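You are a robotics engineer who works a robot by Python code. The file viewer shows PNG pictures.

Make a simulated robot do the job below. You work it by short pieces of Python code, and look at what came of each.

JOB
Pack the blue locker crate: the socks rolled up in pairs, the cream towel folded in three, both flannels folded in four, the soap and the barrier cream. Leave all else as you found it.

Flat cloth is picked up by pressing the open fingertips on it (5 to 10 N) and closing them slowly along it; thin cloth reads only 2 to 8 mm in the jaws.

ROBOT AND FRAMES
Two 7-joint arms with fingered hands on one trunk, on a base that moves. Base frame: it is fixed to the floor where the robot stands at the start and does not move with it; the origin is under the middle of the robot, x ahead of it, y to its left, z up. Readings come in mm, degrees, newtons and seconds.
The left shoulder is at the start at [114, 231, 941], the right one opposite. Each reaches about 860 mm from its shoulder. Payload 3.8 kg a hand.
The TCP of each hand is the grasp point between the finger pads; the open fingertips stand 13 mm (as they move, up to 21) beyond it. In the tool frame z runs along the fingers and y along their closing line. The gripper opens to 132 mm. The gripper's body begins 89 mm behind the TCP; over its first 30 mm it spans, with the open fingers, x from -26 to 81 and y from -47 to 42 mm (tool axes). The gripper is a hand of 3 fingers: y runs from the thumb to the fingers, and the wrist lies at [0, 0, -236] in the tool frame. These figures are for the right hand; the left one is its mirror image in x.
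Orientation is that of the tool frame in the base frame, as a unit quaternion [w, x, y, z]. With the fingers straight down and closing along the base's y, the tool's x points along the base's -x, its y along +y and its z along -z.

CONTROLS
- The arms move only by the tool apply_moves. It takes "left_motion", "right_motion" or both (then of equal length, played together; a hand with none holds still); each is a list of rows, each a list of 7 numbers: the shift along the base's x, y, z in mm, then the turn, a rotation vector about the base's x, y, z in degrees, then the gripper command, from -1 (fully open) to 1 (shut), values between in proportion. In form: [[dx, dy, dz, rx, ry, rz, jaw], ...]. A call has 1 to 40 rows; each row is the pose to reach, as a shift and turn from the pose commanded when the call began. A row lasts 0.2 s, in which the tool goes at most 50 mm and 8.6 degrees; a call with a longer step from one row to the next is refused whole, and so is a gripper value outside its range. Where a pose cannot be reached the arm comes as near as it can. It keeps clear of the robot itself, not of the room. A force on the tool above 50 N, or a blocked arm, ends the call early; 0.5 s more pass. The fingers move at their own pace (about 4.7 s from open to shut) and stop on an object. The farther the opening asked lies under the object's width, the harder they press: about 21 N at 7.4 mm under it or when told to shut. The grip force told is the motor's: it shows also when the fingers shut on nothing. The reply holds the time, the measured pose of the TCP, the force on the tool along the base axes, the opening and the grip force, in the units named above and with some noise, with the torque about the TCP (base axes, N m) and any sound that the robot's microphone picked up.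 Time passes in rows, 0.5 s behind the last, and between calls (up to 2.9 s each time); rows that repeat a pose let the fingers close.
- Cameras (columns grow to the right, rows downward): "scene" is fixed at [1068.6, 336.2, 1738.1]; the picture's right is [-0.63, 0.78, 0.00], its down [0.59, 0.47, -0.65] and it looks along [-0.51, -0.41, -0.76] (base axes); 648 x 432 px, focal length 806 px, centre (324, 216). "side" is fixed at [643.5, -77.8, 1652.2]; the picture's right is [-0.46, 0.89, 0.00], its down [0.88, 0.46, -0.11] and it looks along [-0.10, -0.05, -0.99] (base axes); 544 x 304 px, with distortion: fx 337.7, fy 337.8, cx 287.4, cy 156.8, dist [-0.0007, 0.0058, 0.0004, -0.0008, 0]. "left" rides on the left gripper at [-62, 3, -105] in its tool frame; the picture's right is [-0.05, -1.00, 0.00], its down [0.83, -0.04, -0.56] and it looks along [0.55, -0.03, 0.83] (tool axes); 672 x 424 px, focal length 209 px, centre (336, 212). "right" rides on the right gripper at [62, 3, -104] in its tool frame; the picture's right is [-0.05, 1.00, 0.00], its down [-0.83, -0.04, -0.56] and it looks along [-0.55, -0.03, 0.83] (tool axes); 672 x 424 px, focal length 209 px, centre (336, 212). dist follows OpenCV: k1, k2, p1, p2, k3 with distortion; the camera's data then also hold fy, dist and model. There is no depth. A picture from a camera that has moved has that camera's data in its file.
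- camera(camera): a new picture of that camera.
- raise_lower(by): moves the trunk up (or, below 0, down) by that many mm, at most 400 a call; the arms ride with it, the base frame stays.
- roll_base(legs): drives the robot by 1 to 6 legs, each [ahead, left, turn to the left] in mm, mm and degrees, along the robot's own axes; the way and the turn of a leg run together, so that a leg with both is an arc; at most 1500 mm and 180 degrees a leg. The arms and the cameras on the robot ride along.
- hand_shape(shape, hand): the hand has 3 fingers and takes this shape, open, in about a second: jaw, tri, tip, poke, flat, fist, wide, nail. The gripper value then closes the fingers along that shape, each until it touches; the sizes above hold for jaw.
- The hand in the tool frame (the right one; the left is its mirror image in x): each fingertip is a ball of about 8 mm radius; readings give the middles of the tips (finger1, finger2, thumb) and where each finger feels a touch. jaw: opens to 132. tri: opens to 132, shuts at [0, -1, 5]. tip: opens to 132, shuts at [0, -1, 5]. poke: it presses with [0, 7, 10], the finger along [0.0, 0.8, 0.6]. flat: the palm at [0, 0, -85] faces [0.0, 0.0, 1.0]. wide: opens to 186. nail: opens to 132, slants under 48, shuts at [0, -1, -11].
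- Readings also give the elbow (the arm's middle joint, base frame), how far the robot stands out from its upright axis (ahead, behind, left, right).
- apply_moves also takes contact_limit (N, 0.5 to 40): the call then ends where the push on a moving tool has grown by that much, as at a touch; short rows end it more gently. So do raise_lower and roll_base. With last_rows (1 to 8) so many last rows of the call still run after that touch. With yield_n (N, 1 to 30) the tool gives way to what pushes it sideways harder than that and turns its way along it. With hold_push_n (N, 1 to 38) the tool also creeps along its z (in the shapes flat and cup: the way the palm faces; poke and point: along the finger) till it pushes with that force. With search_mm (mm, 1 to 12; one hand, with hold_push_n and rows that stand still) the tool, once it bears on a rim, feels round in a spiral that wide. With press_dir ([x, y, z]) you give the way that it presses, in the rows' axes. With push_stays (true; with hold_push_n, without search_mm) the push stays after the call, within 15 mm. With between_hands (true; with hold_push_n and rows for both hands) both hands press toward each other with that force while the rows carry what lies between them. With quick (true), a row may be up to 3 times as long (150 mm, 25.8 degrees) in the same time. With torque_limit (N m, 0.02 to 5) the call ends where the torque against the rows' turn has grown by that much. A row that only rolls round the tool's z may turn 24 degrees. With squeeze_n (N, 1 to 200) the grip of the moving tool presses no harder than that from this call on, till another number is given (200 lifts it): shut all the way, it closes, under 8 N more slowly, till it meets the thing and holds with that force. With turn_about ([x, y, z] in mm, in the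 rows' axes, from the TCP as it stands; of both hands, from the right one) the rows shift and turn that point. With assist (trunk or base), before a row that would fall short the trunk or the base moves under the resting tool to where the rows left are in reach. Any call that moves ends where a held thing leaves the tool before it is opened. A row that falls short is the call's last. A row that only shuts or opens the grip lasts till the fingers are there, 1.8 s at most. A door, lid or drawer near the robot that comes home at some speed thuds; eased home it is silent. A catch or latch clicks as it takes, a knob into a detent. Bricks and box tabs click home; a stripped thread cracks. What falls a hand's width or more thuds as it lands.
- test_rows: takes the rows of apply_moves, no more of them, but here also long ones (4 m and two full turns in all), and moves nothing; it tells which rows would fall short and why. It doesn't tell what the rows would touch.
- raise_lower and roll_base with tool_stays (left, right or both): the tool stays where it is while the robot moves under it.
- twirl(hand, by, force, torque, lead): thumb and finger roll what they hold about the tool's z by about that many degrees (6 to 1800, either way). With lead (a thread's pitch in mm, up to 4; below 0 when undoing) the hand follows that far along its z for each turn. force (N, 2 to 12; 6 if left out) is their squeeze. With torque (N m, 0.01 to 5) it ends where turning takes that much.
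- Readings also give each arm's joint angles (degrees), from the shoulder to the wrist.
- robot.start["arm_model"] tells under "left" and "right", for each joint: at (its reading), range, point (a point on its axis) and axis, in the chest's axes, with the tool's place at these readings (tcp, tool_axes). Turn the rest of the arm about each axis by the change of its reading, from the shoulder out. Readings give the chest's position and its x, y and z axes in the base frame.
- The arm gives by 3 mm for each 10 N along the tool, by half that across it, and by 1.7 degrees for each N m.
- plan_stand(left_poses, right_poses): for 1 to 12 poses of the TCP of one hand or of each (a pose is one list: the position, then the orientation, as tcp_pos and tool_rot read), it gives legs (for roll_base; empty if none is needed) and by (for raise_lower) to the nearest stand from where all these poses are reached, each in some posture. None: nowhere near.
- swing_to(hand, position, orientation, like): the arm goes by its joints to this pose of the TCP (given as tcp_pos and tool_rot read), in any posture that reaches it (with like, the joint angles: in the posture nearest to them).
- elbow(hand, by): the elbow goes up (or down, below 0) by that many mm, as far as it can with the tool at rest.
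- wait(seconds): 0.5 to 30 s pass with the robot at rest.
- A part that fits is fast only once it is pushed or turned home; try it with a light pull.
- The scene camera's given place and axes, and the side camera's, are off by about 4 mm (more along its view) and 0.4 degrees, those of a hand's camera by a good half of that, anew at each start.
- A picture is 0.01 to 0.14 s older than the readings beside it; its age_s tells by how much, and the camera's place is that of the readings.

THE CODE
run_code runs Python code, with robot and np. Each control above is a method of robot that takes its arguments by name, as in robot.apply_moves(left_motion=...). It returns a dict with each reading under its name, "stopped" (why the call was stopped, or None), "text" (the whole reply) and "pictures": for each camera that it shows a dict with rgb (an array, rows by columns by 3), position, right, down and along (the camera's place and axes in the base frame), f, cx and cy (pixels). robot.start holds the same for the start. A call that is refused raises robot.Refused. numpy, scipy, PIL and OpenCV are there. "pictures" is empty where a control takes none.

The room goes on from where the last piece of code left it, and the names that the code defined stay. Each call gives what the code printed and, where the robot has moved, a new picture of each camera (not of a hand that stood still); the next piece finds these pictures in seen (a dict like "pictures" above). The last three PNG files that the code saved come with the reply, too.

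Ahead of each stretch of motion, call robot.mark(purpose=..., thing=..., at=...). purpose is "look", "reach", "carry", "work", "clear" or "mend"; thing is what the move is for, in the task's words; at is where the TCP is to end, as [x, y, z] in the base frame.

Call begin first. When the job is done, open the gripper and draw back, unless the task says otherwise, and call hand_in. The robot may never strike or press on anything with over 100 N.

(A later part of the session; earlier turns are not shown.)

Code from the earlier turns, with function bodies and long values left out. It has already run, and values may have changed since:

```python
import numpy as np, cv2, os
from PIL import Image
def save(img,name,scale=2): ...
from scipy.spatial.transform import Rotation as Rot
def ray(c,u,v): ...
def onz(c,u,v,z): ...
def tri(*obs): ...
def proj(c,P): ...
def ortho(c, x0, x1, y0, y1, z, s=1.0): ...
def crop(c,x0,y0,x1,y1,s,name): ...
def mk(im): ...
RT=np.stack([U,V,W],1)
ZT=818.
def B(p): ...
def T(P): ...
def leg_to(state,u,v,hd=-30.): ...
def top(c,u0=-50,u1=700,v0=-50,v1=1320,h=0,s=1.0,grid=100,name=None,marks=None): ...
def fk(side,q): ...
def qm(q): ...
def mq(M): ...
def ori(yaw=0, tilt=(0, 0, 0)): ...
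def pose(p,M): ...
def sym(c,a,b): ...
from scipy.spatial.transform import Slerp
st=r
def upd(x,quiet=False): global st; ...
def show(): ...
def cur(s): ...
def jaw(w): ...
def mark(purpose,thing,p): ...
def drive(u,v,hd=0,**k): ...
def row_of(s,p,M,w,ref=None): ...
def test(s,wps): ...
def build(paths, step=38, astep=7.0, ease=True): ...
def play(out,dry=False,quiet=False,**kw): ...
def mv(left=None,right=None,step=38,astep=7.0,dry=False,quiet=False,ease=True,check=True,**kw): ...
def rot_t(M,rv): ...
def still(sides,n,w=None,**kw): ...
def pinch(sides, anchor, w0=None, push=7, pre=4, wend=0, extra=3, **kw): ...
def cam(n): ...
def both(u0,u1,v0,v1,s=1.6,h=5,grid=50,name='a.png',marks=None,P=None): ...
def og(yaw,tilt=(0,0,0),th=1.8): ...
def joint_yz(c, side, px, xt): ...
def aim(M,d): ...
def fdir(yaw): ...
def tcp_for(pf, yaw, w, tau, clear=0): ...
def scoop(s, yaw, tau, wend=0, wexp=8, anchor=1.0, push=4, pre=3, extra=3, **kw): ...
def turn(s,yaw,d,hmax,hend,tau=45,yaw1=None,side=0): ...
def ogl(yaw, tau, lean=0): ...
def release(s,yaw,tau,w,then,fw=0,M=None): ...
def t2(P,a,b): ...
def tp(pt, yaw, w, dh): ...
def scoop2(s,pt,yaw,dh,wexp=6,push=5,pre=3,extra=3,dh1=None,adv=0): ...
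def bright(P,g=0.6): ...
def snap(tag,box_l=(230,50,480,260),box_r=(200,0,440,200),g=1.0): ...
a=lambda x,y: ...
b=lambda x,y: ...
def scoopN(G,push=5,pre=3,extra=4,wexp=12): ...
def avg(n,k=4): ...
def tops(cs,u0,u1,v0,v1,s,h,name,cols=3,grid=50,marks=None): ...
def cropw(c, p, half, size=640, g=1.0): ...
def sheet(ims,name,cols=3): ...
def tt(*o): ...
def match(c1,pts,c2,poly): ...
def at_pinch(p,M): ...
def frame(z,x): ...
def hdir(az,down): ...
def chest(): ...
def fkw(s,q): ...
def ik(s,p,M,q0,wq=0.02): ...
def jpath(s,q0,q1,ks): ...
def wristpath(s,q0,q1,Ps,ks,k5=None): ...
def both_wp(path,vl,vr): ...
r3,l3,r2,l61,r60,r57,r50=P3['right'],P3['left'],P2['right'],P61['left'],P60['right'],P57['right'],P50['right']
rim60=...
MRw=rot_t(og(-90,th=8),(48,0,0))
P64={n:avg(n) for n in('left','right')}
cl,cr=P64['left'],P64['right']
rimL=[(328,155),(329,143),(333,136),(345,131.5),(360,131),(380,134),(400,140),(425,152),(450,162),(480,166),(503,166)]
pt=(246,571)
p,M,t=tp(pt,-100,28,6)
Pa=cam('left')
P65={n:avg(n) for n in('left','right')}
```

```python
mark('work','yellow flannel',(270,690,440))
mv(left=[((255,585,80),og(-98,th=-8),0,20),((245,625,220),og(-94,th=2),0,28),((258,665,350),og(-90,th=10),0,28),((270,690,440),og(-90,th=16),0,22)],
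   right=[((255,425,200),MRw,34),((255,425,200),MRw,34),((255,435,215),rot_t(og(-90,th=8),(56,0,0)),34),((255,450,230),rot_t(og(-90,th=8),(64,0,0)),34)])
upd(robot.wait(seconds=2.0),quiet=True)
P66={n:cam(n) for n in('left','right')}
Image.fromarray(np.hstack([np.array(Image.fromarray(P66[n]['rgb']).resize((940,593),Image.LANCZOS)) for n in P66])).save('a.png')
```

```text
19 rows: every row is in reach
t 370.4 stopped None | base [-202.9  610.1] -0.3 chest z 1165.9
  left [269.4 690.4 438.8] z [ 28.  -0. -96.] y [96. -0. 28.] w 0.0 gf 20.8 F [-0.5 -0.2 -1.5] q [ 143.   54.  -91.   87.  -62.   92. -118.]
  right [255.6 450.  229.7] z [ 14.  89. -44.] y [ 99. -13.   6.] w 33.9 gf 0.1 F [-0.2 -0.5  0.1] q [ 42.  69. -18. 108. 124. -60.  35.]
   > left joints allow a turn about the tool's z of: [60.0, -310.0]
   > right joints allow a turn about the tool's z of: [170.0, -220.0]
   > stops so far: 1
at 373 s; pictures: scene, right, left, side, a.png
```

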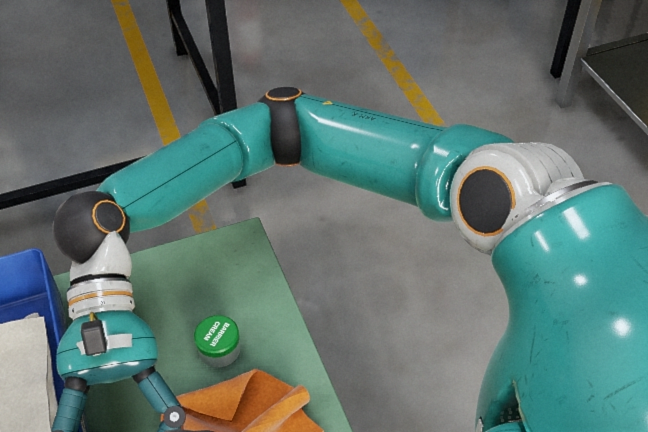

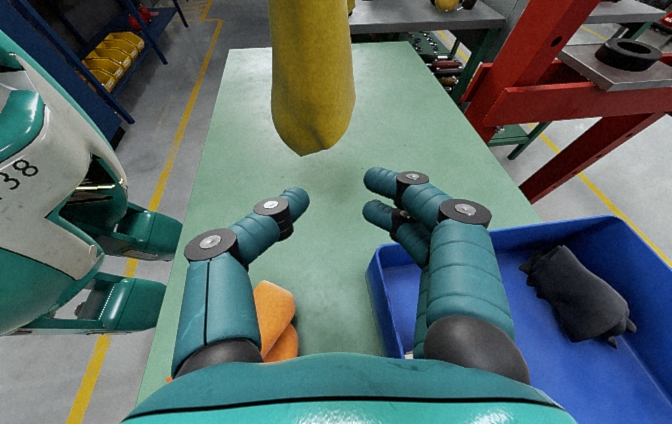

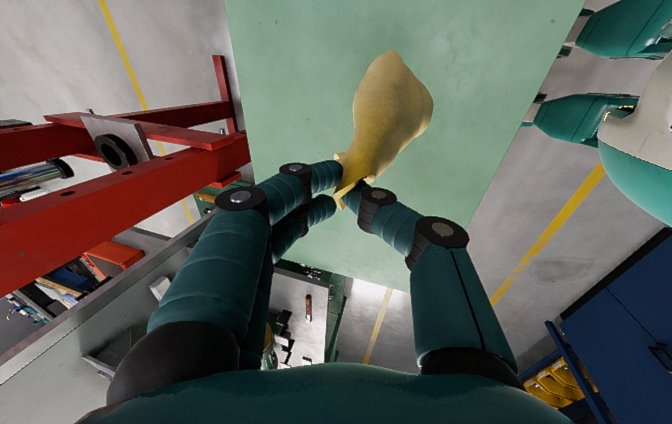

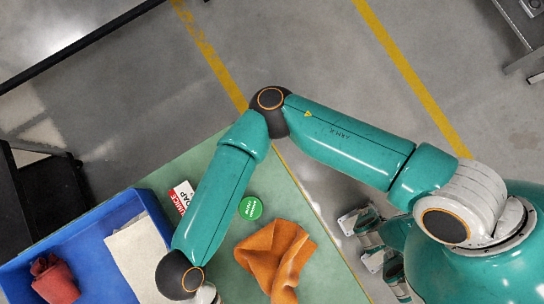

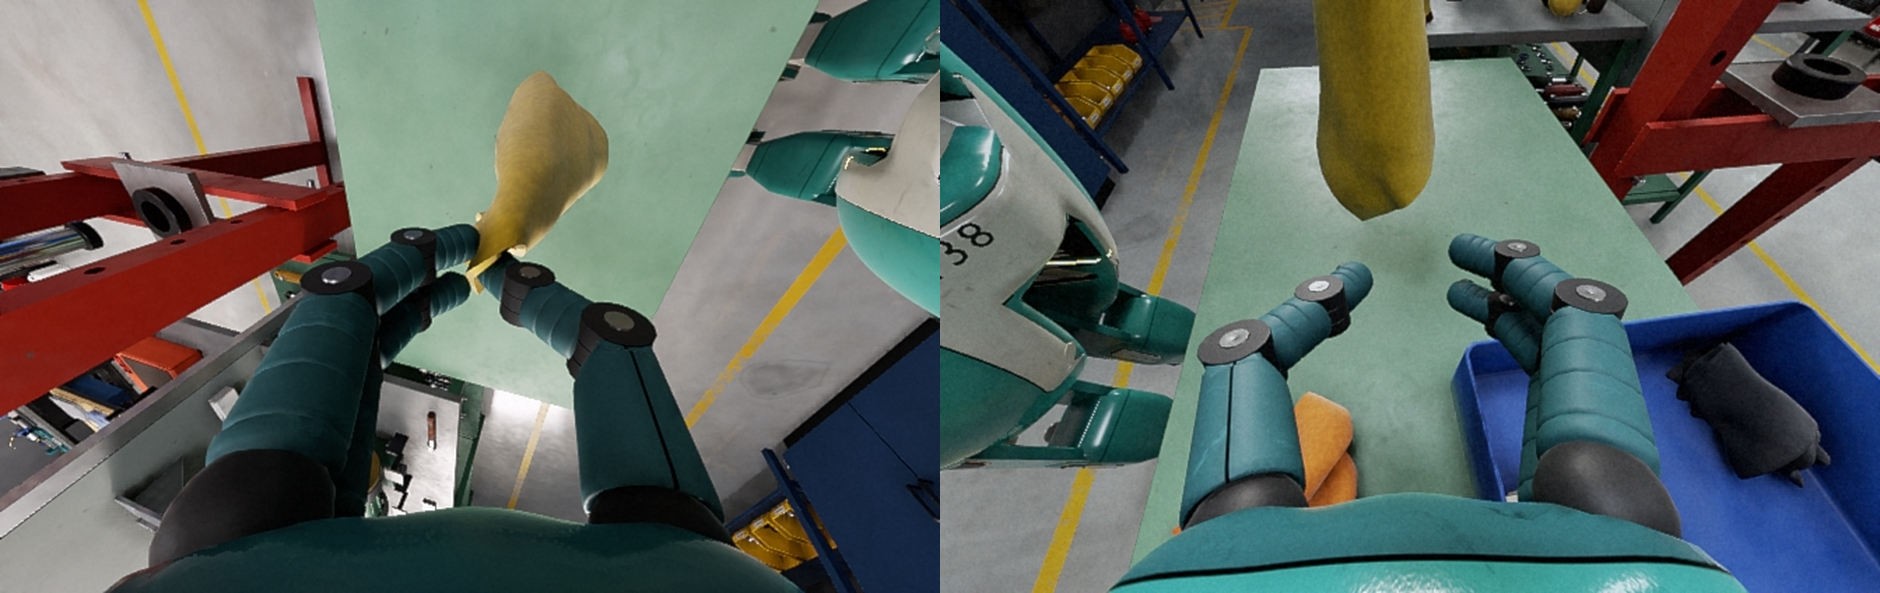

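```python
P66={n:avg(n,3) for n in('left','right')}
crop(P66['left'],300,35,460,225,5,'a.png'); 
c=dict(P66['right']); c['rgb']=(255*(c['rgb']/255.)**0.7).astype('u1'); crop(c,230,0,400,180,5,'b.png')
cl,cr=P66['left'],P66['right']
print(T(cl['position']),T(cr['position']))
for p in [(301,156),(329,148),(272,115),(355,100),(269,0),(348,0)]:
    o,d=ray(cr,*p); o=T(o); d=RT.T@d
    print(p,[np.round(o+d*(v-o[1])/d[1]) for v in (640,690)])
for p in [(390,51),(434,100),(354,100),(343,155),(372,178)]:
    print(p,[np.round(T(onz(cl,*p,ZT+h))) for h in (100,200,300)])
```

```text
[243.3 627.8 541. ] [244.1 383.6 330.2]
(301, 156) [array([229., 640.,  81.]), array([227., 690.,  32.])]
(329, 148) [array([276., 640.,  92.]), array([282., 690.,  46.])]
(272, 115) [array([201., 640., 157.]), array([193., 690., 123.])]
(355, 100) [array([311., 640., 169.]), array([324., 690., 138.])]
(269, 0) [array([225., 640., 265.]), array([221., 690., 253.])]
(348, 0) [array([295., 640., 264.]), array([305., 690., 251.])]
(390, 51) [array([280., 591., 100.]), array([272., 600., 200.]), array([263., 608., 300.])]
(434, 100) [array([192., 657., 100.]), array([204., 650., 200.]), array([215., 644., 300.])]
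(354, 100) [array([334., 667., 100.]), array([313., 658., 200.]), array([293., 649., 300.])]
(343, 155) [array([348., 775., 100.]), array([324., 742., 200.]), array([300., 708., 300.])]
(372, 178) [array([277., 818., 100.]), array([270., 775., 200.]), array([262., 732., 300.])]
at 377 s; pictures: a.png, b.png
```

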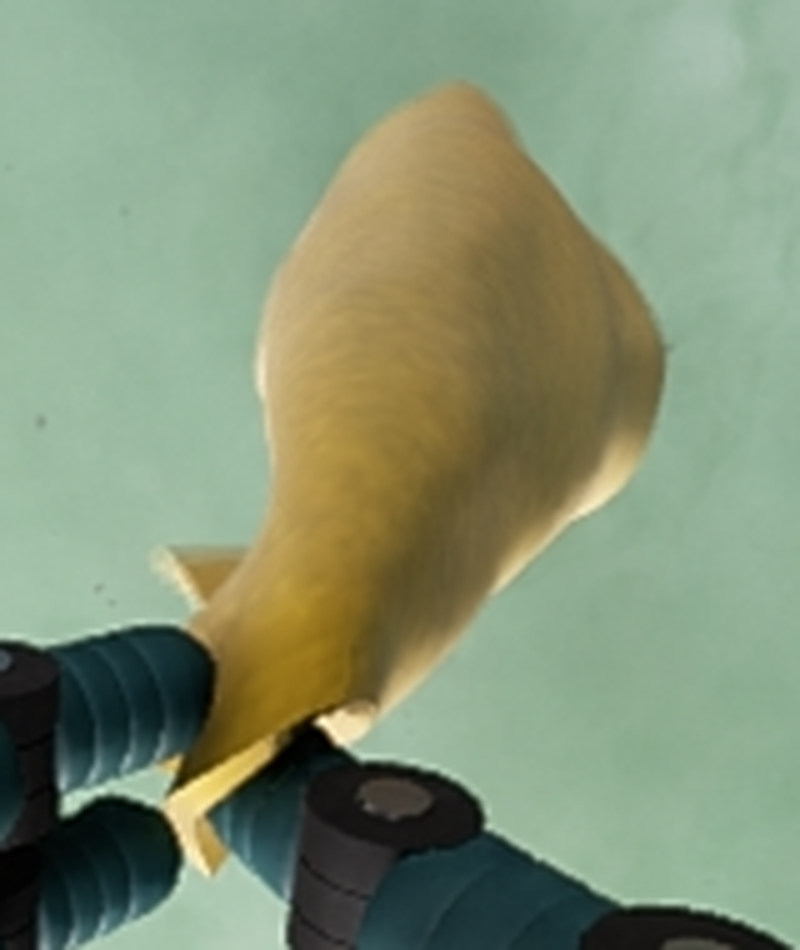

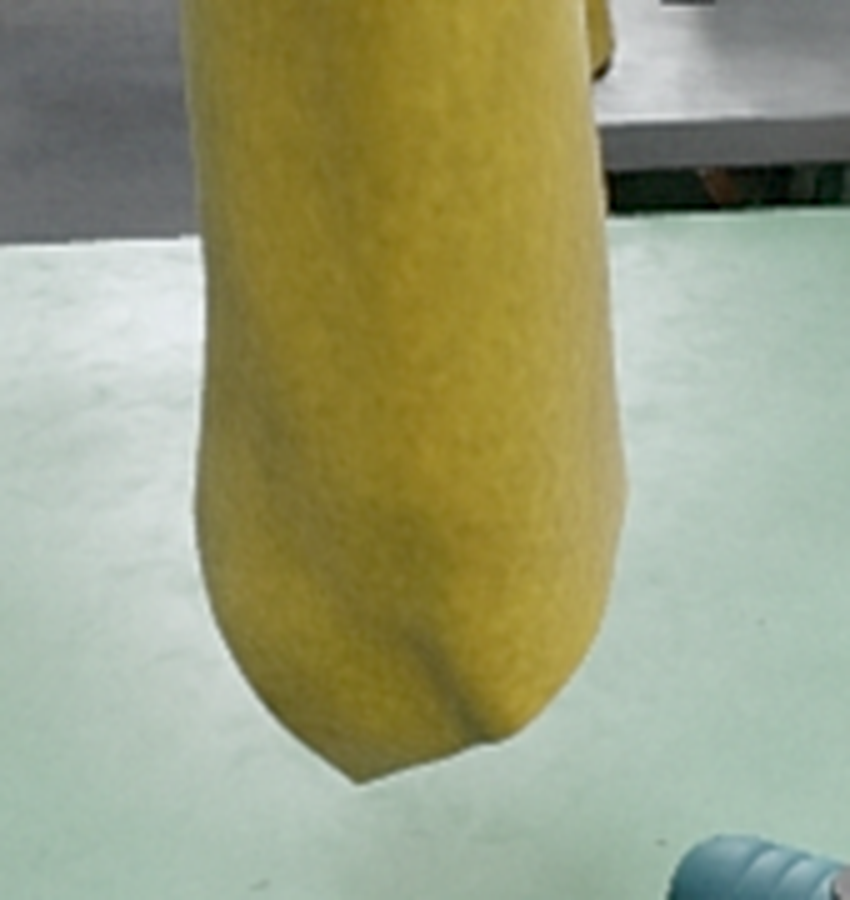

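```python
print(tt((cl,330.5,145),(cr,351,16)))
mark('work','yellow flannel',(275,705,440))
mv(left=[((272,695,440),ori(-35,(0,-10,0)),0),((274,700,440),ori(25,(0,-8,0)),0),((275,705,440),ori(80,(0,-8,0)),0)],astep=7.5)
upd(robot.wait(seconds=2.5),quiet=True)
P67={n:cam(n) for n in('left','right')}
cl,cr=P67['left'],P67['right']
sheet([cropw(cl,(270,660,250),130,800),cropw(cr,(275,660,190),130,800,g=0.7)],'a.png',cols=2)
```

```text
(array([326.2, 719.1, 231.5]), [10.8, 10.8])
24 rows: every row is in reach
t 381.8 stopped None | base [-202.9  610.1] -0.3 chest z 1165.4
  left [275.1 705.  439.9] z [ 14.   0. -99.] y [-98.  17. -14.] w 0.0 gf 21.4 F [-0.3 -0.1 -1.2] q [ 154.   49. -114.   77.  -44.   89.   37.]
  right [255.1 449.9 230. ] z [ 14.  89. -44.] y [ 99. -13.   6.] w 33.9 gf 0.1 F [ 0.1 -0.5 -0.1] q [ 42.  69. -17. 108. 124. -60.  35.]
   > left joints allow a turn about the tool's z of: [220.0, -150.0]
   > stops so far: 1
at 385 s; pictures: scene, left, side, a.png
```

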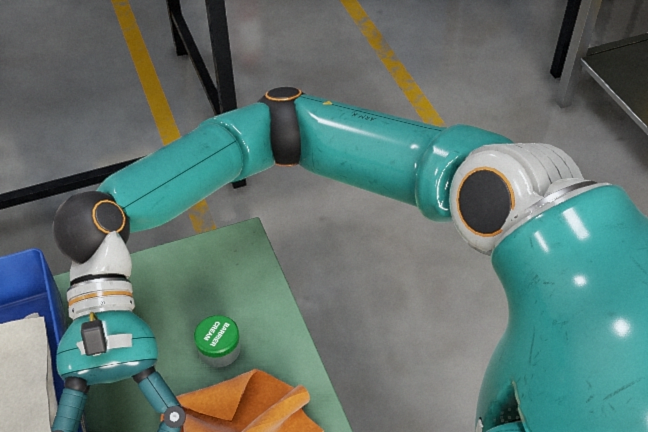

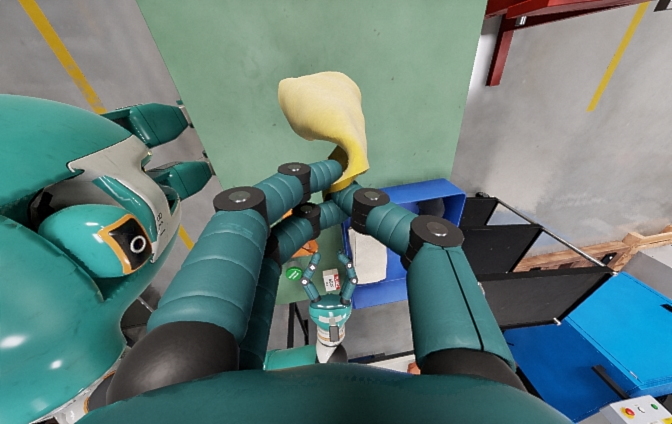

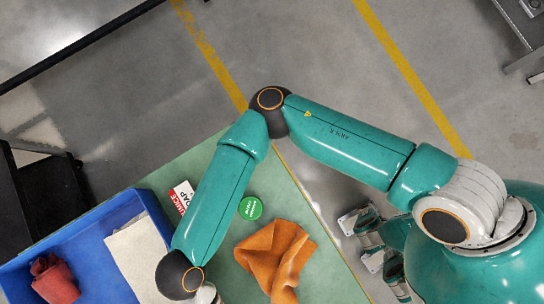

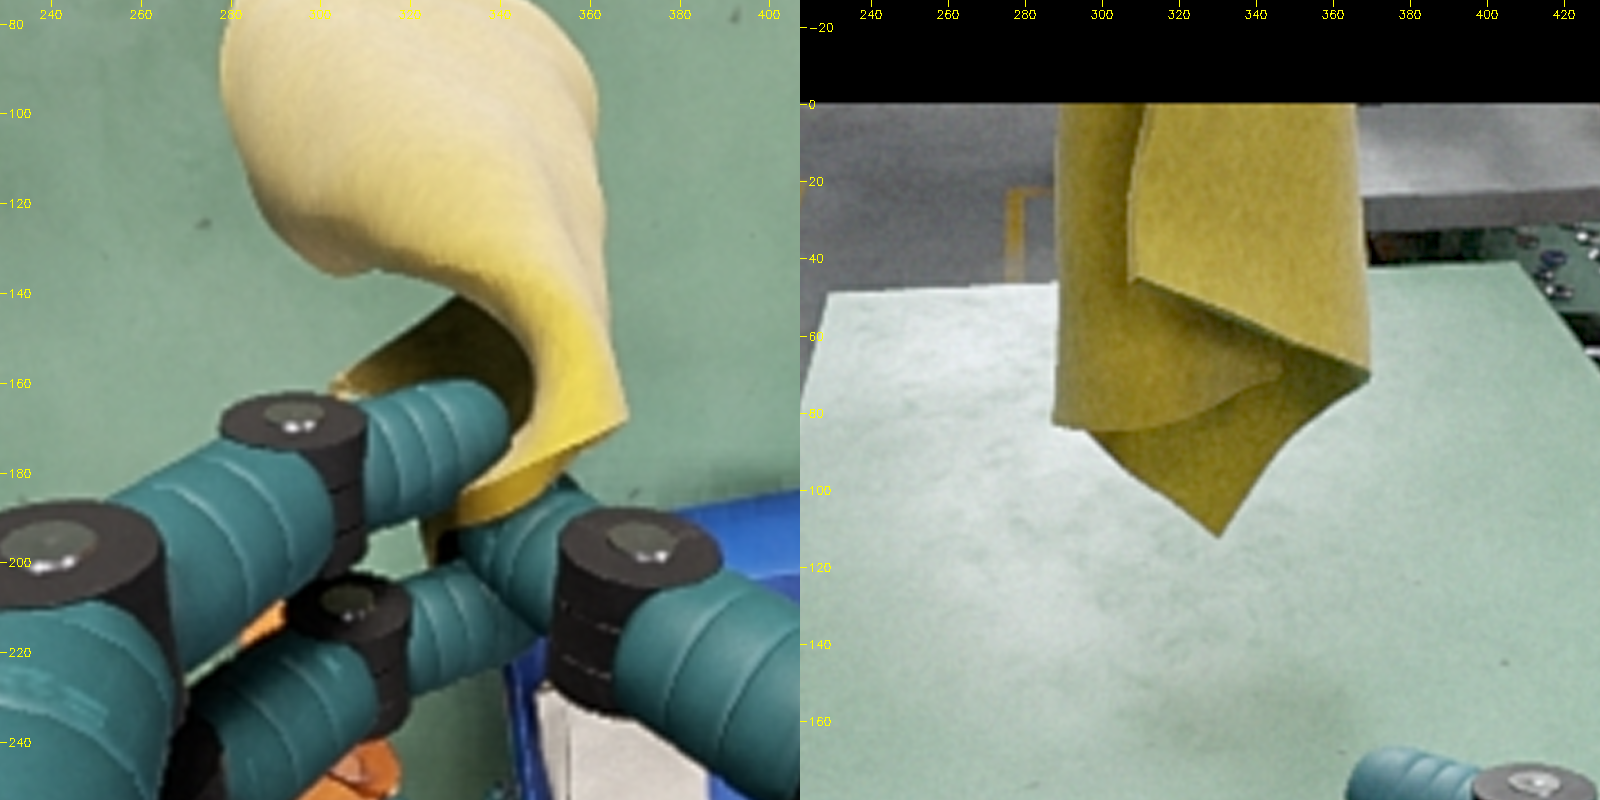

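```python
print('Y4',tt((cl,303,161),(cr,308,45.5)))
S=[{n:cam(n) for n in('left','right')} for _ in range(3)]
sheet([cropw(s['left'],(260,640,220),90,600) for s in S]+[cropw(s['right'],(270,640,215),90,600,g=0.7) for s in S],'a.png',cols=3)
```

```text
Y4 (array([252.5, 658.8, 224.1]), [4.0, 4.0])
at 389 s; pictures: a.png
```

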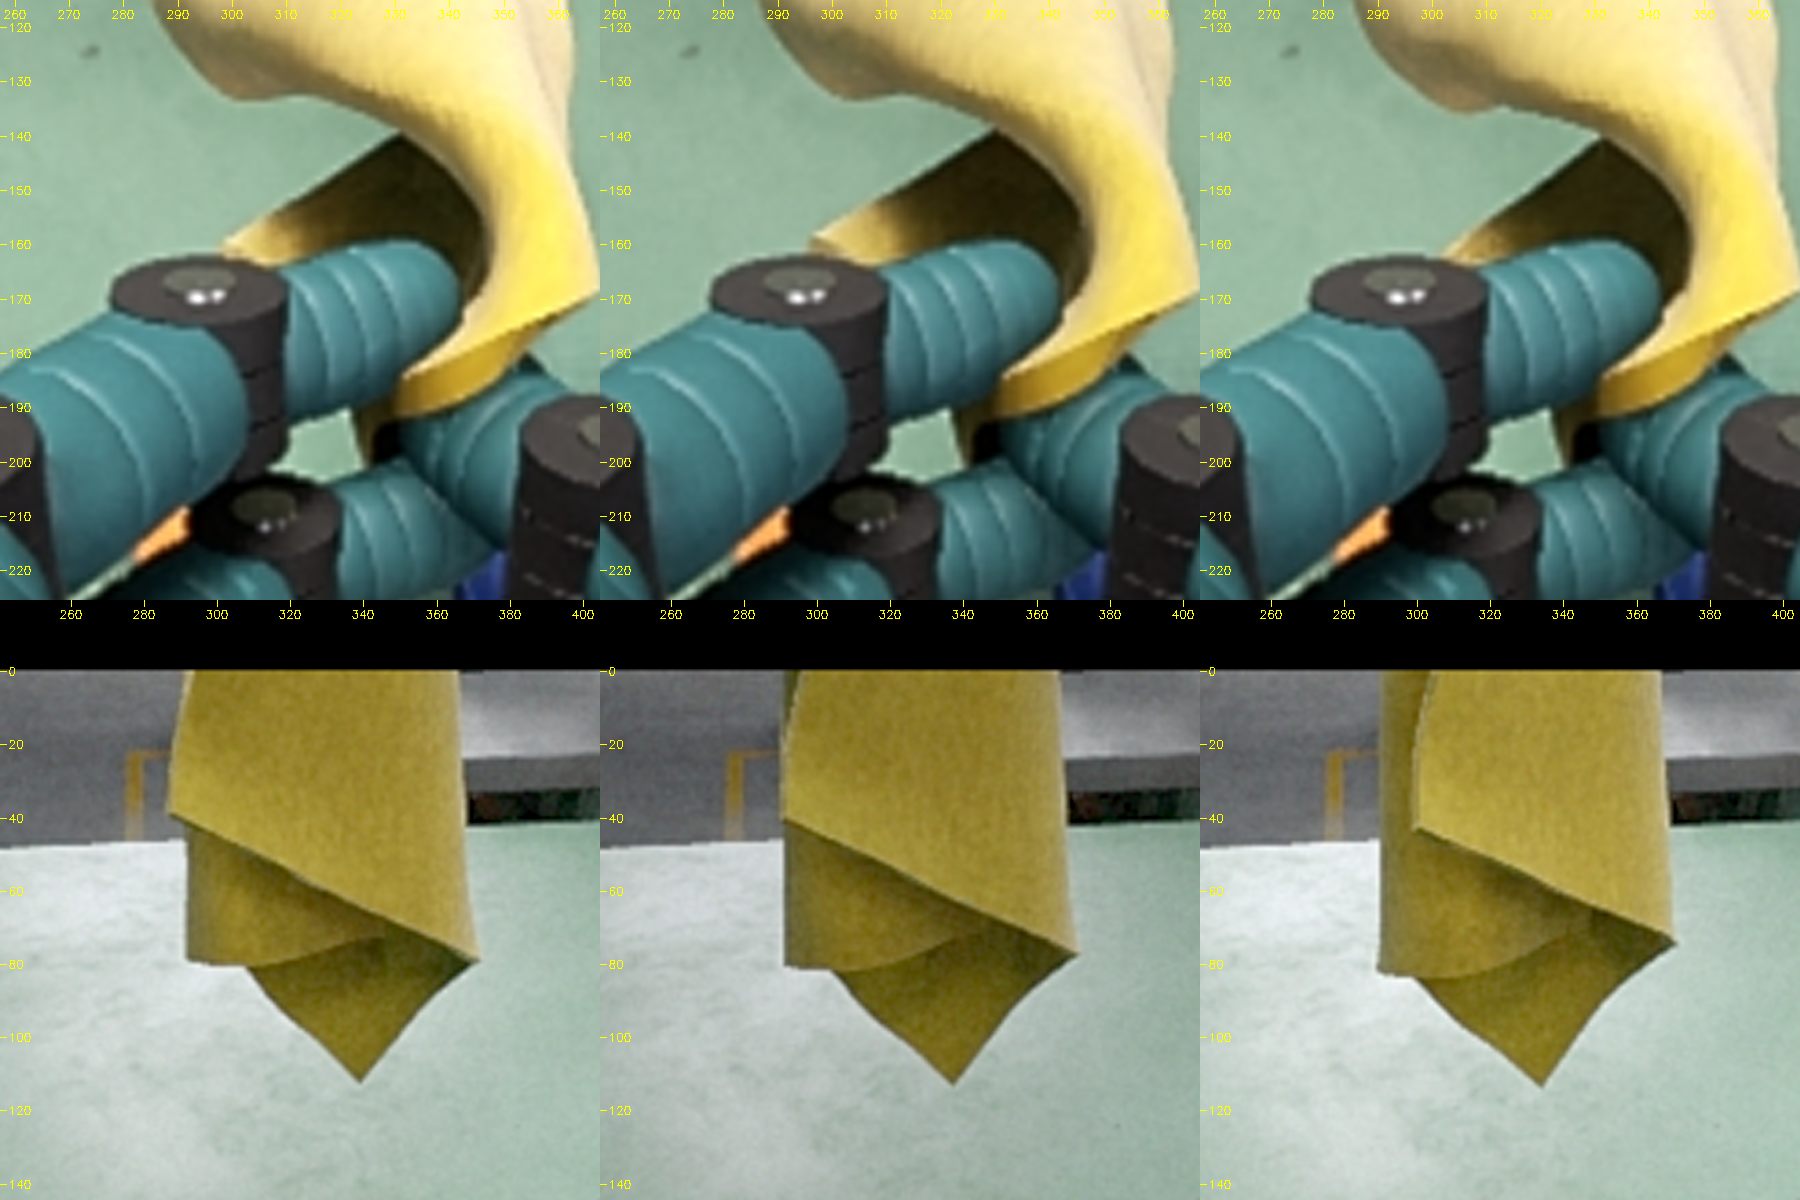

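```python
mark('reach','yellow flannel',(268,595,268))
MG=frame(hdir(70,25),(0,0,1))
mv(left=[((275,705,440),ori(125,(0,-8,0)),0)],right=[((262,575,270),MG,34)],astep=3.5,step=12)
upd(robot.wait(seconds=3),quiet=True)
S=[{n:cam(n) for n in('left','right')} for _ in range(3)]
sheet([cropw(s['left'],(285,660,220),100,600) for s in S]+[cropw(s['right'],(285,660,225),80,600,g=0.7) for s in S],'a.png',cols=3)
```

```text
14 rows: every row is in reach
t 391.9 stopped None | base [-202.9  610.1] -0.3 chest z 1165.4
  left [274.8 704.8 440.3] z [ 14.  -0. -99.] y [-81. -58. -11.] w 0.0 gf 21.1 F [-0.3  0.2 -1.4] q [ 154.   50. -114.   77.  -44.   89.   82.]
  right [262.3 575.5 269.9] z [ 31.  85. -42.] y [ 94. -34.  -0.] w 33.9 gf 0.0 F [-0.  -0.6  0.2] q [ 62.  65. -36. 122.  94. -41.  82.]
   > left joints allow a turn about the tool's z of: [270.0, -100.0]
   > right joints allow a turn about the tool's z of: [90.0, -250.0]
   > stops so far: 1
at 395 s; pictures: scene, right, left, side, a.png
```

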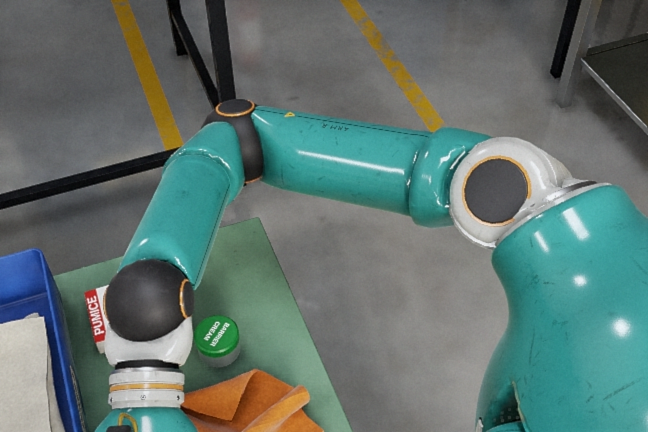

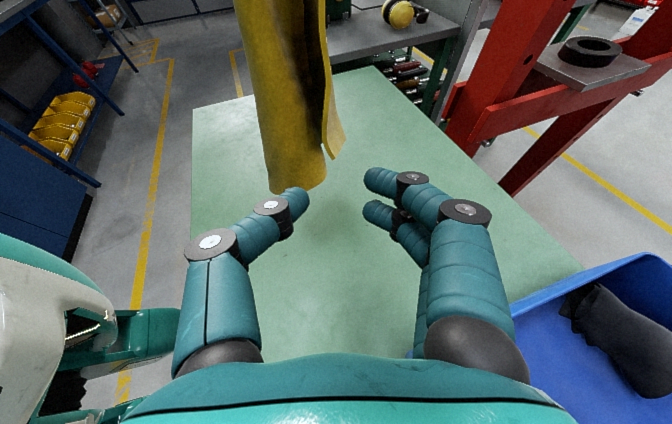

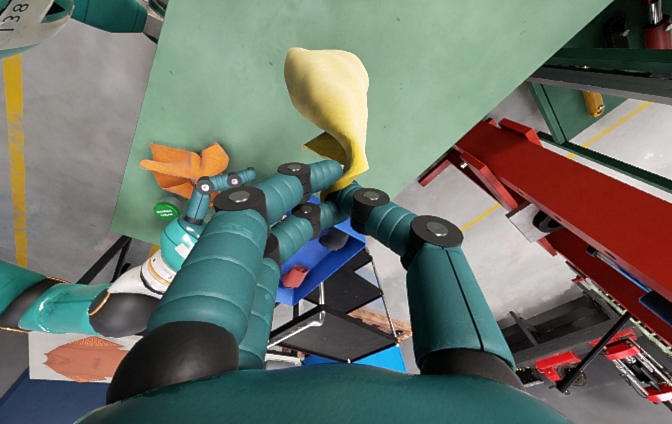

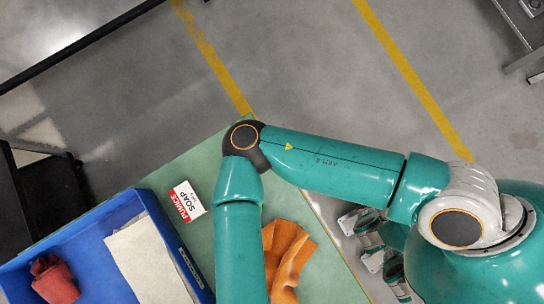

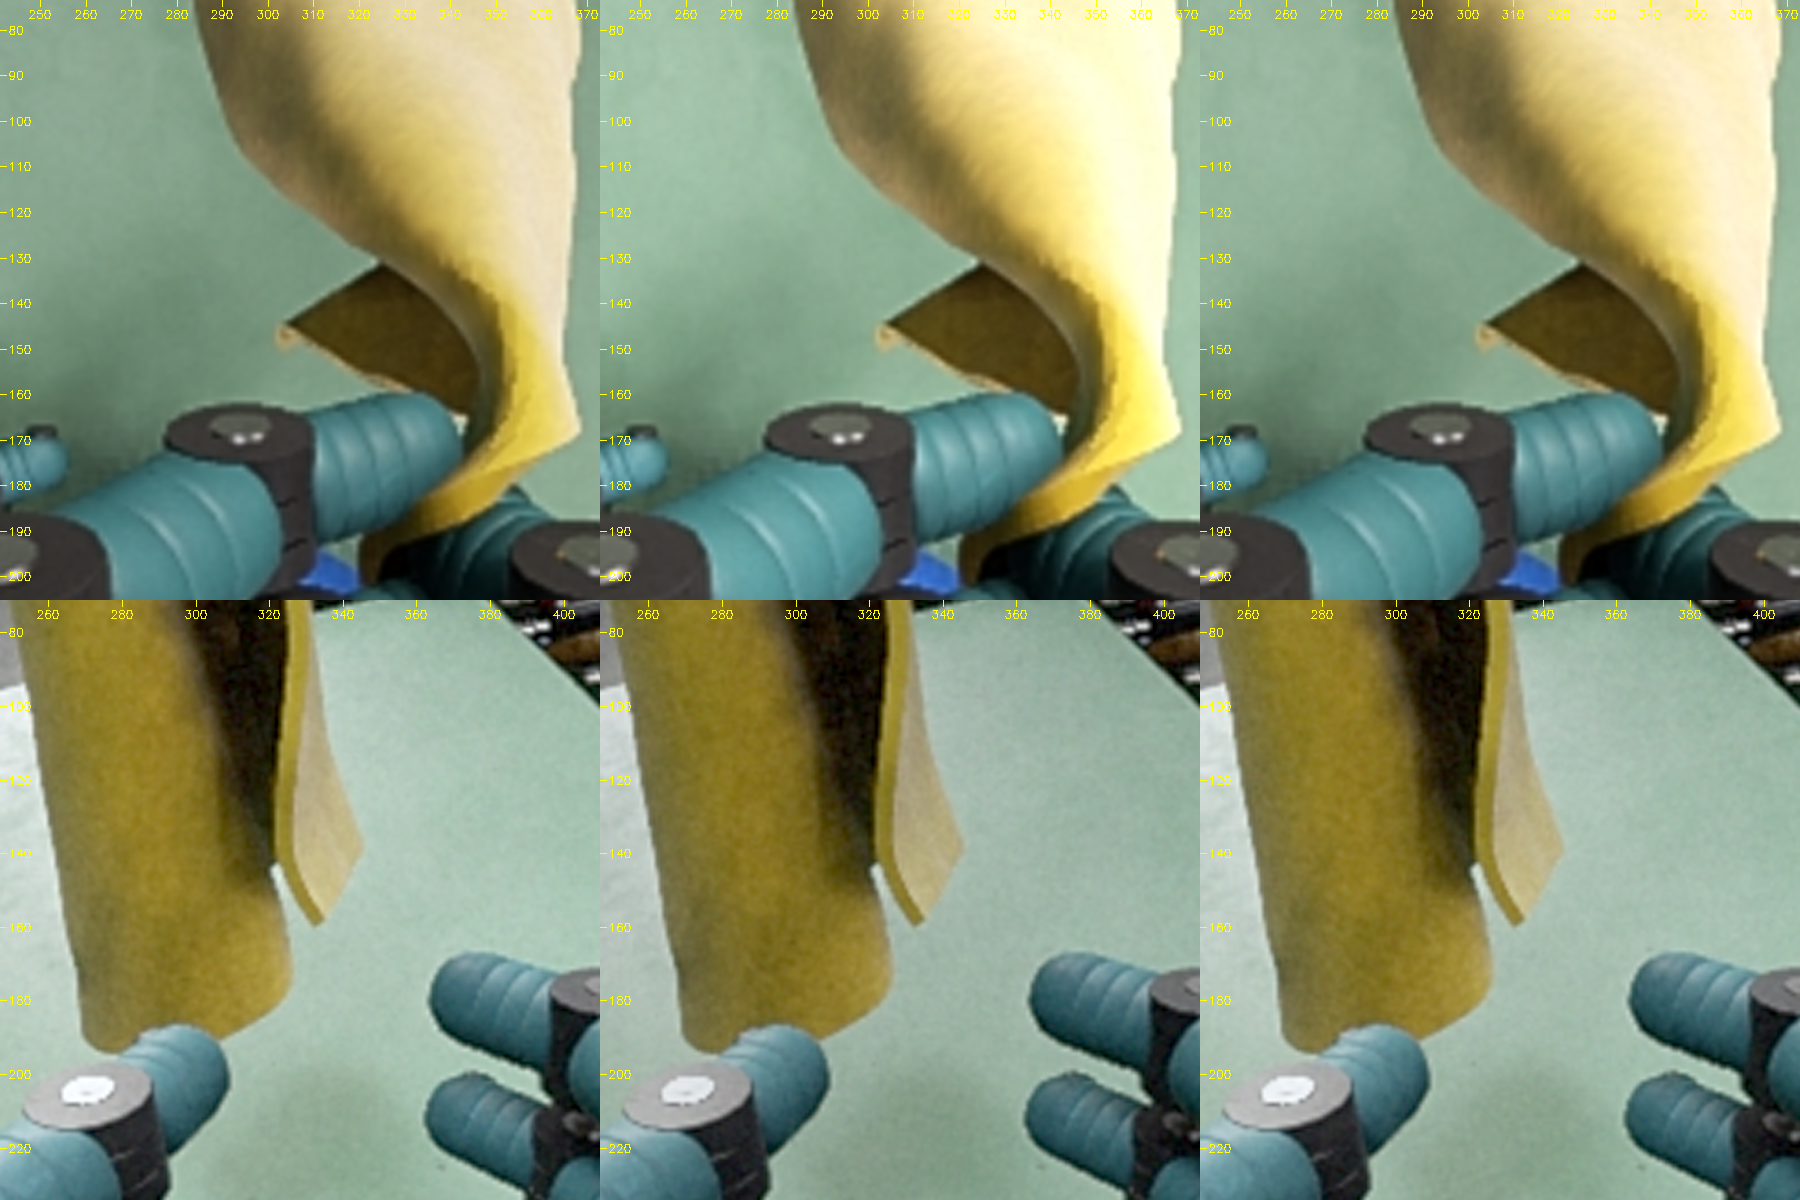

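```python
P68=S[-1]; cl,cr=P68['left'],P68['right']
print('Y4',tt((cl,303.5,149),(cr,333.5,158.5)))
print('hem30',tt((cl,303,145.5),(cr,324,135)))
print('side',tt((cl,324,131),(cr,345,140)))
match(cr,[(324,125),(326,100),(328,75),(326,40),(323,5)],cl,[(303,146),(310,150),(325,157),(342,164),(350,168)])
# calibrate: right thumb tip seen in left cam
p,M=cur('right'); Mt=RT.T@M
for k,f in enumerate(st['right_fingertips']): q=p+Mt@np.array(f); print(k,q,proj(cl,B(q)),proj(cr,B(q)))
print(st['left_fingertips'])
crop(cl,180,140,300,220,8,'a.png')
```

```text
Y4 (array([286.6, 647.1, 228.4]), [0.7, 0.7])
hem30 (array([281. , 657.5, 248.3]), [1.1, 1.1])
side (array([306. , 682.6, 213.2]), [5.7, 5.7])
(324, 125) [283.7 660.  256.2] 0.2
(326, 100) [289.4 666.7 273. ] 0.2
(328, 75) [294.8 673.  287.8] 0.0
(326, 40) [297.5 680.5 306.8] 0.2
(323, 5) [299.6 687.4 323.2] 0.2
0 [289.  576.  278.6] [[277.9 200.3]] [[377.7 174.4]]
1 [285.  567.1 256.6] [[274.3 194.9]] [[374.1 209.7]]
2 [239. 588. 268.] [[250.3 173.7]] [[291.1 197.4]]
[[-11.7, 4.9, 4.7], [12.3, -1.2, 2.4], [-0.2, -4.4, 3.4]]
at 395 s; pictures: a.png
```

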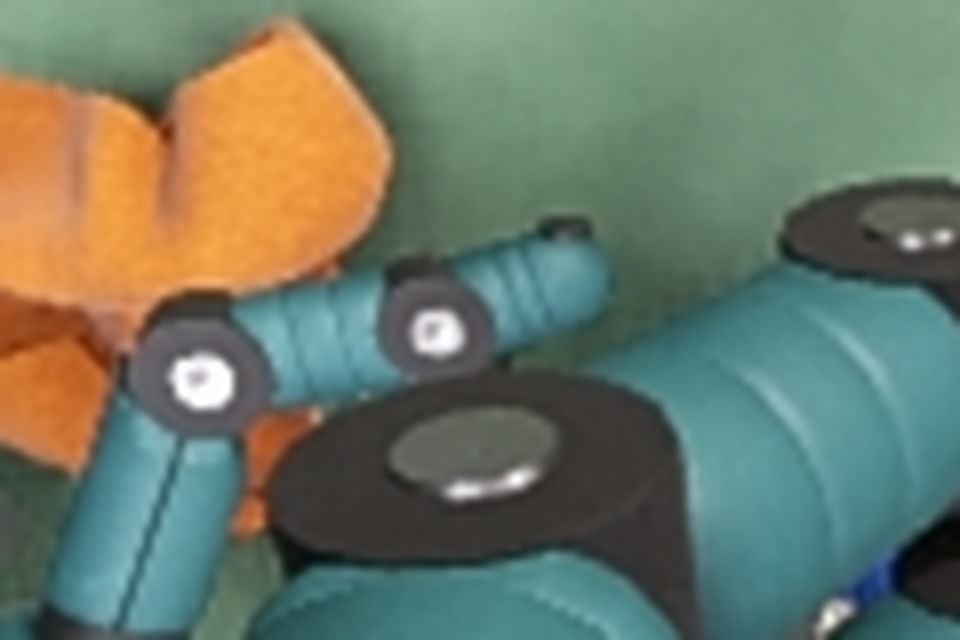

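```python
mark('reach','yellow flannel',(290,669,241))
mv(right=[((277,628,259),MG,30,20),((290.5,669,241),MG,26,12),((290.5,669,241),MG,0)],quiet=True,ease=False)
show(); print(st['right_fingertips'])
P69=snap('a.png',box_l=(230,50,480,260),box_r=(220,60,460,280),g=0.8)
```

```text
8 rows: every row is in reach
t 399.1 stopped None | base [-202.9  610.1] -0.3 chest z 1165.3
  left [274.9 705.  440. ] z [ 14.  -0. -99.] y [-81. -58. -11.] w 0.0 gf 21.4 F [-0.3  0.1 -1.4] q [ 154.   50. -114.   77.  -44.   89.   82.]
  right [290.2 668.  240.9] z [ 31.  85. -42.] y [ 94. -34.  -0.] w 0.0 gf 21.3 F [ 0.1 -0.3  0.2] q [ 70.  49. -46. 113.  76. -42.  92.]
   > right joints allow a turn about the tool's z of: [120.0, -360.0]
   > stops so far: 1
[[11.6, 5.0, 6.1], [-12.5, 4.4, 6.1], [0.8, -7.9, 4.3]]
at 399 s; pictures: scene, right, side, a.png
```

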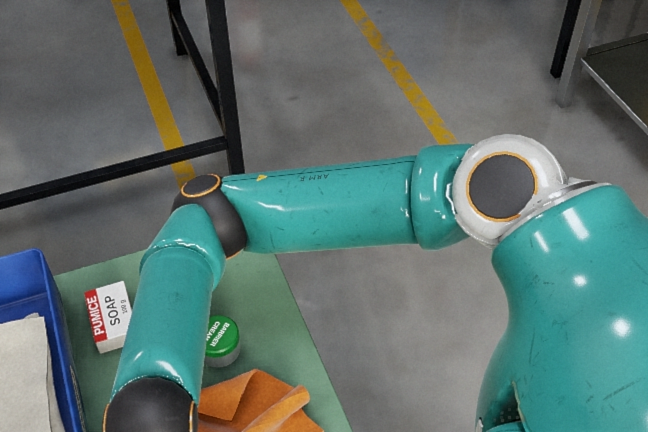

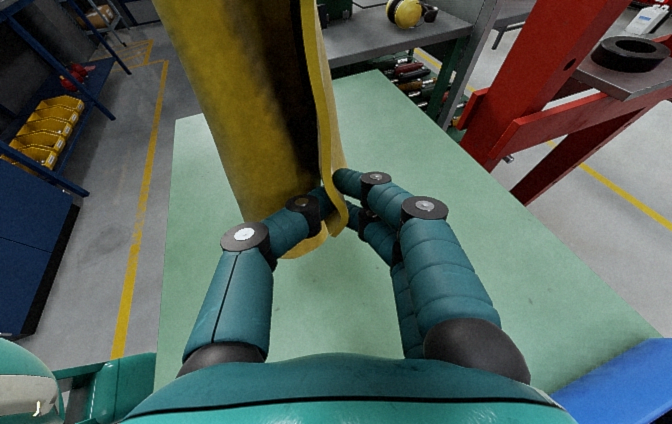

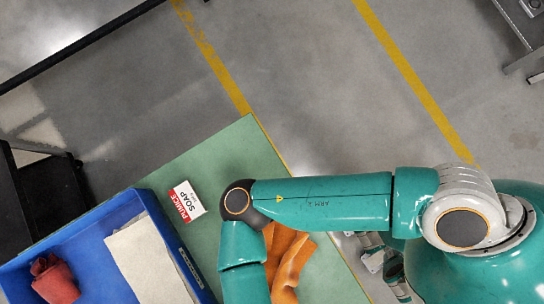

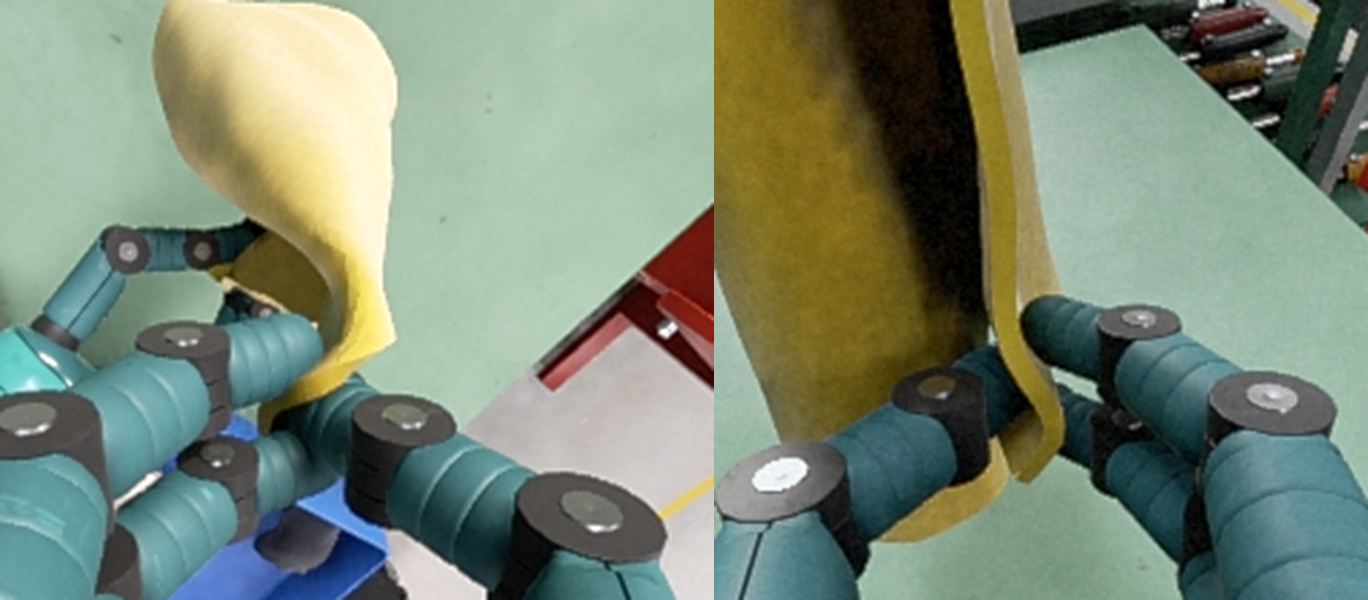

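```python
mark('work','yellow flannel',(400,552,290))
MF=og(-90,th=22); sl=Slerp([0,1],Rot.from_matrix([MG,MF]))
mv(left=[((310,730,390),ori(52,(0,-12,0)),0),((350,745,335),ori(-20,(0,-17,0)),0),((400,749,290),MF,0)],
   right=[((315,628,250),sl(0.3).as_matrix(),0),((352,578,270),sl(0.65).as_matrix(),0),((400,553,290),MF,0)],astep=7.5)
upd(robot.wait(seconds=1.0),quiet=True)
print(st['left_fingertips'],st['right_fingertips'])
P70=snap('a.png',box_l=(230,0,520,280),box_r=(150,0,440,280),g=0.8)
```

```text
30 rows: left hand would fall short: row 25, 26, 27, 28, 29, 30 (row 25: joint 3, 7 at its end (1 is at the shoulder); short by 2.0 mm and 68.0 degrees; another posture of the arm reaches the last pose; with assist the robot looks for a place from which the rows are in reach)
Traceback (most recent call last):
  File "code125", line 4, in <module>
    mv(left=[((310,730,390),ori(52,(0,-12,0)),0),((350,745,335),ori(-20,(0,-17,0)),0),((400,749,290),MF,0)],
    ~~^^^^^^^^^^^^^^^^^^^^^^^^^^^^^^^^^^^^^^^^^^^^^^^^^^^^^^^^^^^^^^^^^^^^^^^^^^^^^^^^^^^^^^^^^^^^^^^^^^^^^^
  File "code14", line 53, in mv
    if check and not play(out,dry=True): raise RuntimeError('short')
                                         ^^^^^^^^^^^^^^^^^^^^^^^^^^^
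RuntimeError: short
at 399 s; pictures: scene, side
```

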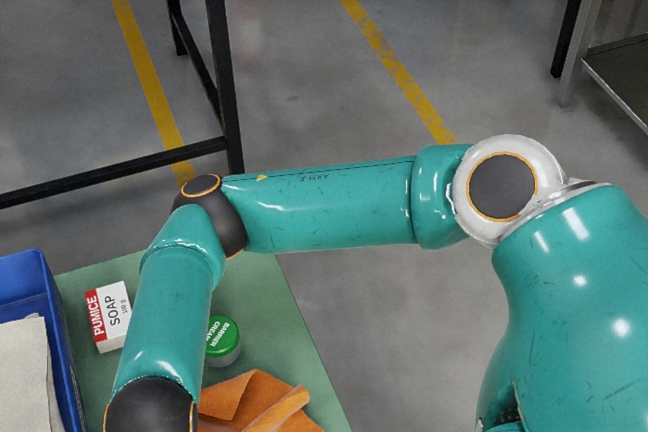

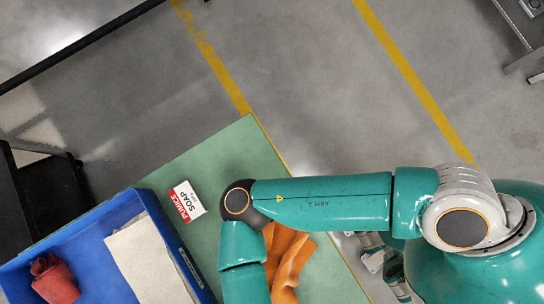

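```python
print(robot.start['arm_model']['left']['range'],robot.start['arm_model']['right']['range'])
for name,L in {'a':[((285,725,400),ori(52,(0,-8,0)),0),((300,745,345),ori(-20,(0,-10,0)),0),((330,749,290),og(-90,th=12),0)],
               'b':[((280,715,420),ori(52,(0,-8,0)),0),((285,730,400),ori(-20,(0,-10,0)),0),((300,740,360),og(-90,th=12),0),((380,749,290),MF,0)],
               'c':[((310,730,390),ori(52,(0,-12,0)),0),((350,745,335),ori(-20,(0,-17,0)),0),((380,749,290),rot_t(MF,(-12,0,0)),0)],
               'd':[((310,730,390),ori(52,(-10,-12,0)),0),((350,745,335),ori(-20,(-20,-17,0)),0),((380,749,290),rot_t(MF,(-20,0,0)),0)]}.items():
    print(name); mv(left=L,astep=7.5,dry=True)
```

```text
[[-66.0, 170.0], [-23.0, 147.0], [-147.0, 147.0], [2.0, 144.0], [-164.0, 164.0], [-115.0, 115.0], [-172.0, 172.0]] [[-66.0, 170.0], [-23.0, 147.0], [-147.0, 147.0], [2.0, 144.0], [-164.0, 164.0], [-115.0, 115.0], [-172.0, 172.0]]
a
30 rows: left hand would fall short: row 25, 26, 27, 28, 29, 30 (row 25: joint 3, 7 at its end (1 is at the shoulder); short by 2.0 mm and 73.0 degrees; another posture of the arm reaches the last pose; with assist the robot looks for a place from which the rows are in reach)
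b
33 rows: left hand would fall short: row 25, 26, 27, 28, 29, 30, 31, 32, 33 (row 25: joint 3, 7 at its end (1 is at the shoulder); short by 1.0 mm and 73.0 degrees; another posture of the arm reaches the last pose; with assist the robot looks for a place from which the rows are in reach)
c
30 rows: left hand would fall short: row 26, 27, 28, 29, 30 (row 26: joint 3, 7 at its end (1 is at the shoulder); short by 1.0 mm and 59.0 degrees; another posture of the arm reaches the last pose; with assist the robot looks for a place from which the rows are in reach)
d
30 rows: left hand would fall short: row 26, 27, 28, 29, 30 (row 26: joint 3, 7 at its end (1 is at the shoulder); short by 1.0 mm and 49.0 degrees; another posture of the arm reaches the last pose; with assist the robot looks for a place from which the rows are in reach)
at 399 s; pictures: scene, side
```

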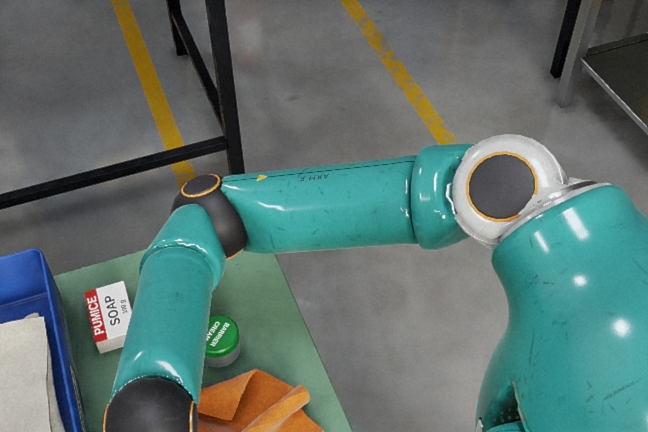

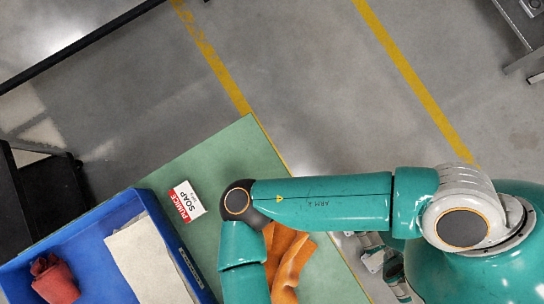

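```python
mark('work','yellow flannel',(400,552,290))
mv(left=[((310,730,390),ori(52,(0,-12,0)),0),((350,745,335),ori(-20,(0,-17,0)),0)],
   right=[((315,628,250),sl(0.3).as_matrix(),0),((352,578,270),sl(0.65).as_matrix(),0)],astep=8,ease=False,quiet=True)
mv(left=[((400,749,290),MF,0)],right=[((400,553,290),MF,0)],astep=8,ease=False)
print(st['left_fingertips'],st['right_fingertips'])
P70=snap('a.png',box_l=(230,0,520,280),box_r=(150,0,440,280),g=0.8)
```

```text
19 rows: every row is in reach
9 rows: every row is in reach
t 405.9 stopped None | base [-202.8  610.1] -0.3 chest z 1165.6
  left [400.  749.2 290.3] z [ 38.  -0. -93.] y [93.  1. 38.] w 0.0 gf 21.1 F [-0.2  0.1 -1. ] q [ 124.   55.  -95.   84.  -81.   74. -125.]
  right [399.6 553.1 289.9] z [ 38.   0. -93.] y [93.  1. 38.] w 0.0 gf 21.4 F [-0.2 -0.2  0.3] q [110.  40. -66.  77.  80. -92.  59.]
   > left joints allow a turn about the tool's z of: [40.0, -310.0]
   > right joints allow a turn about the tool's z of: [110.0, -230.0]
   > stops so far: 1
[[-11.8, 4.3, 5.4], [11.6, 0.0, 3.3], [0.3, -3.2, 2.5]] [[11.6, 5.0, 6.1], [-12.5, 4.4, 6.1], [0.8, -7.9, 4.3]]
at 406 s; pictures: scene, right, left, side, a.png
```

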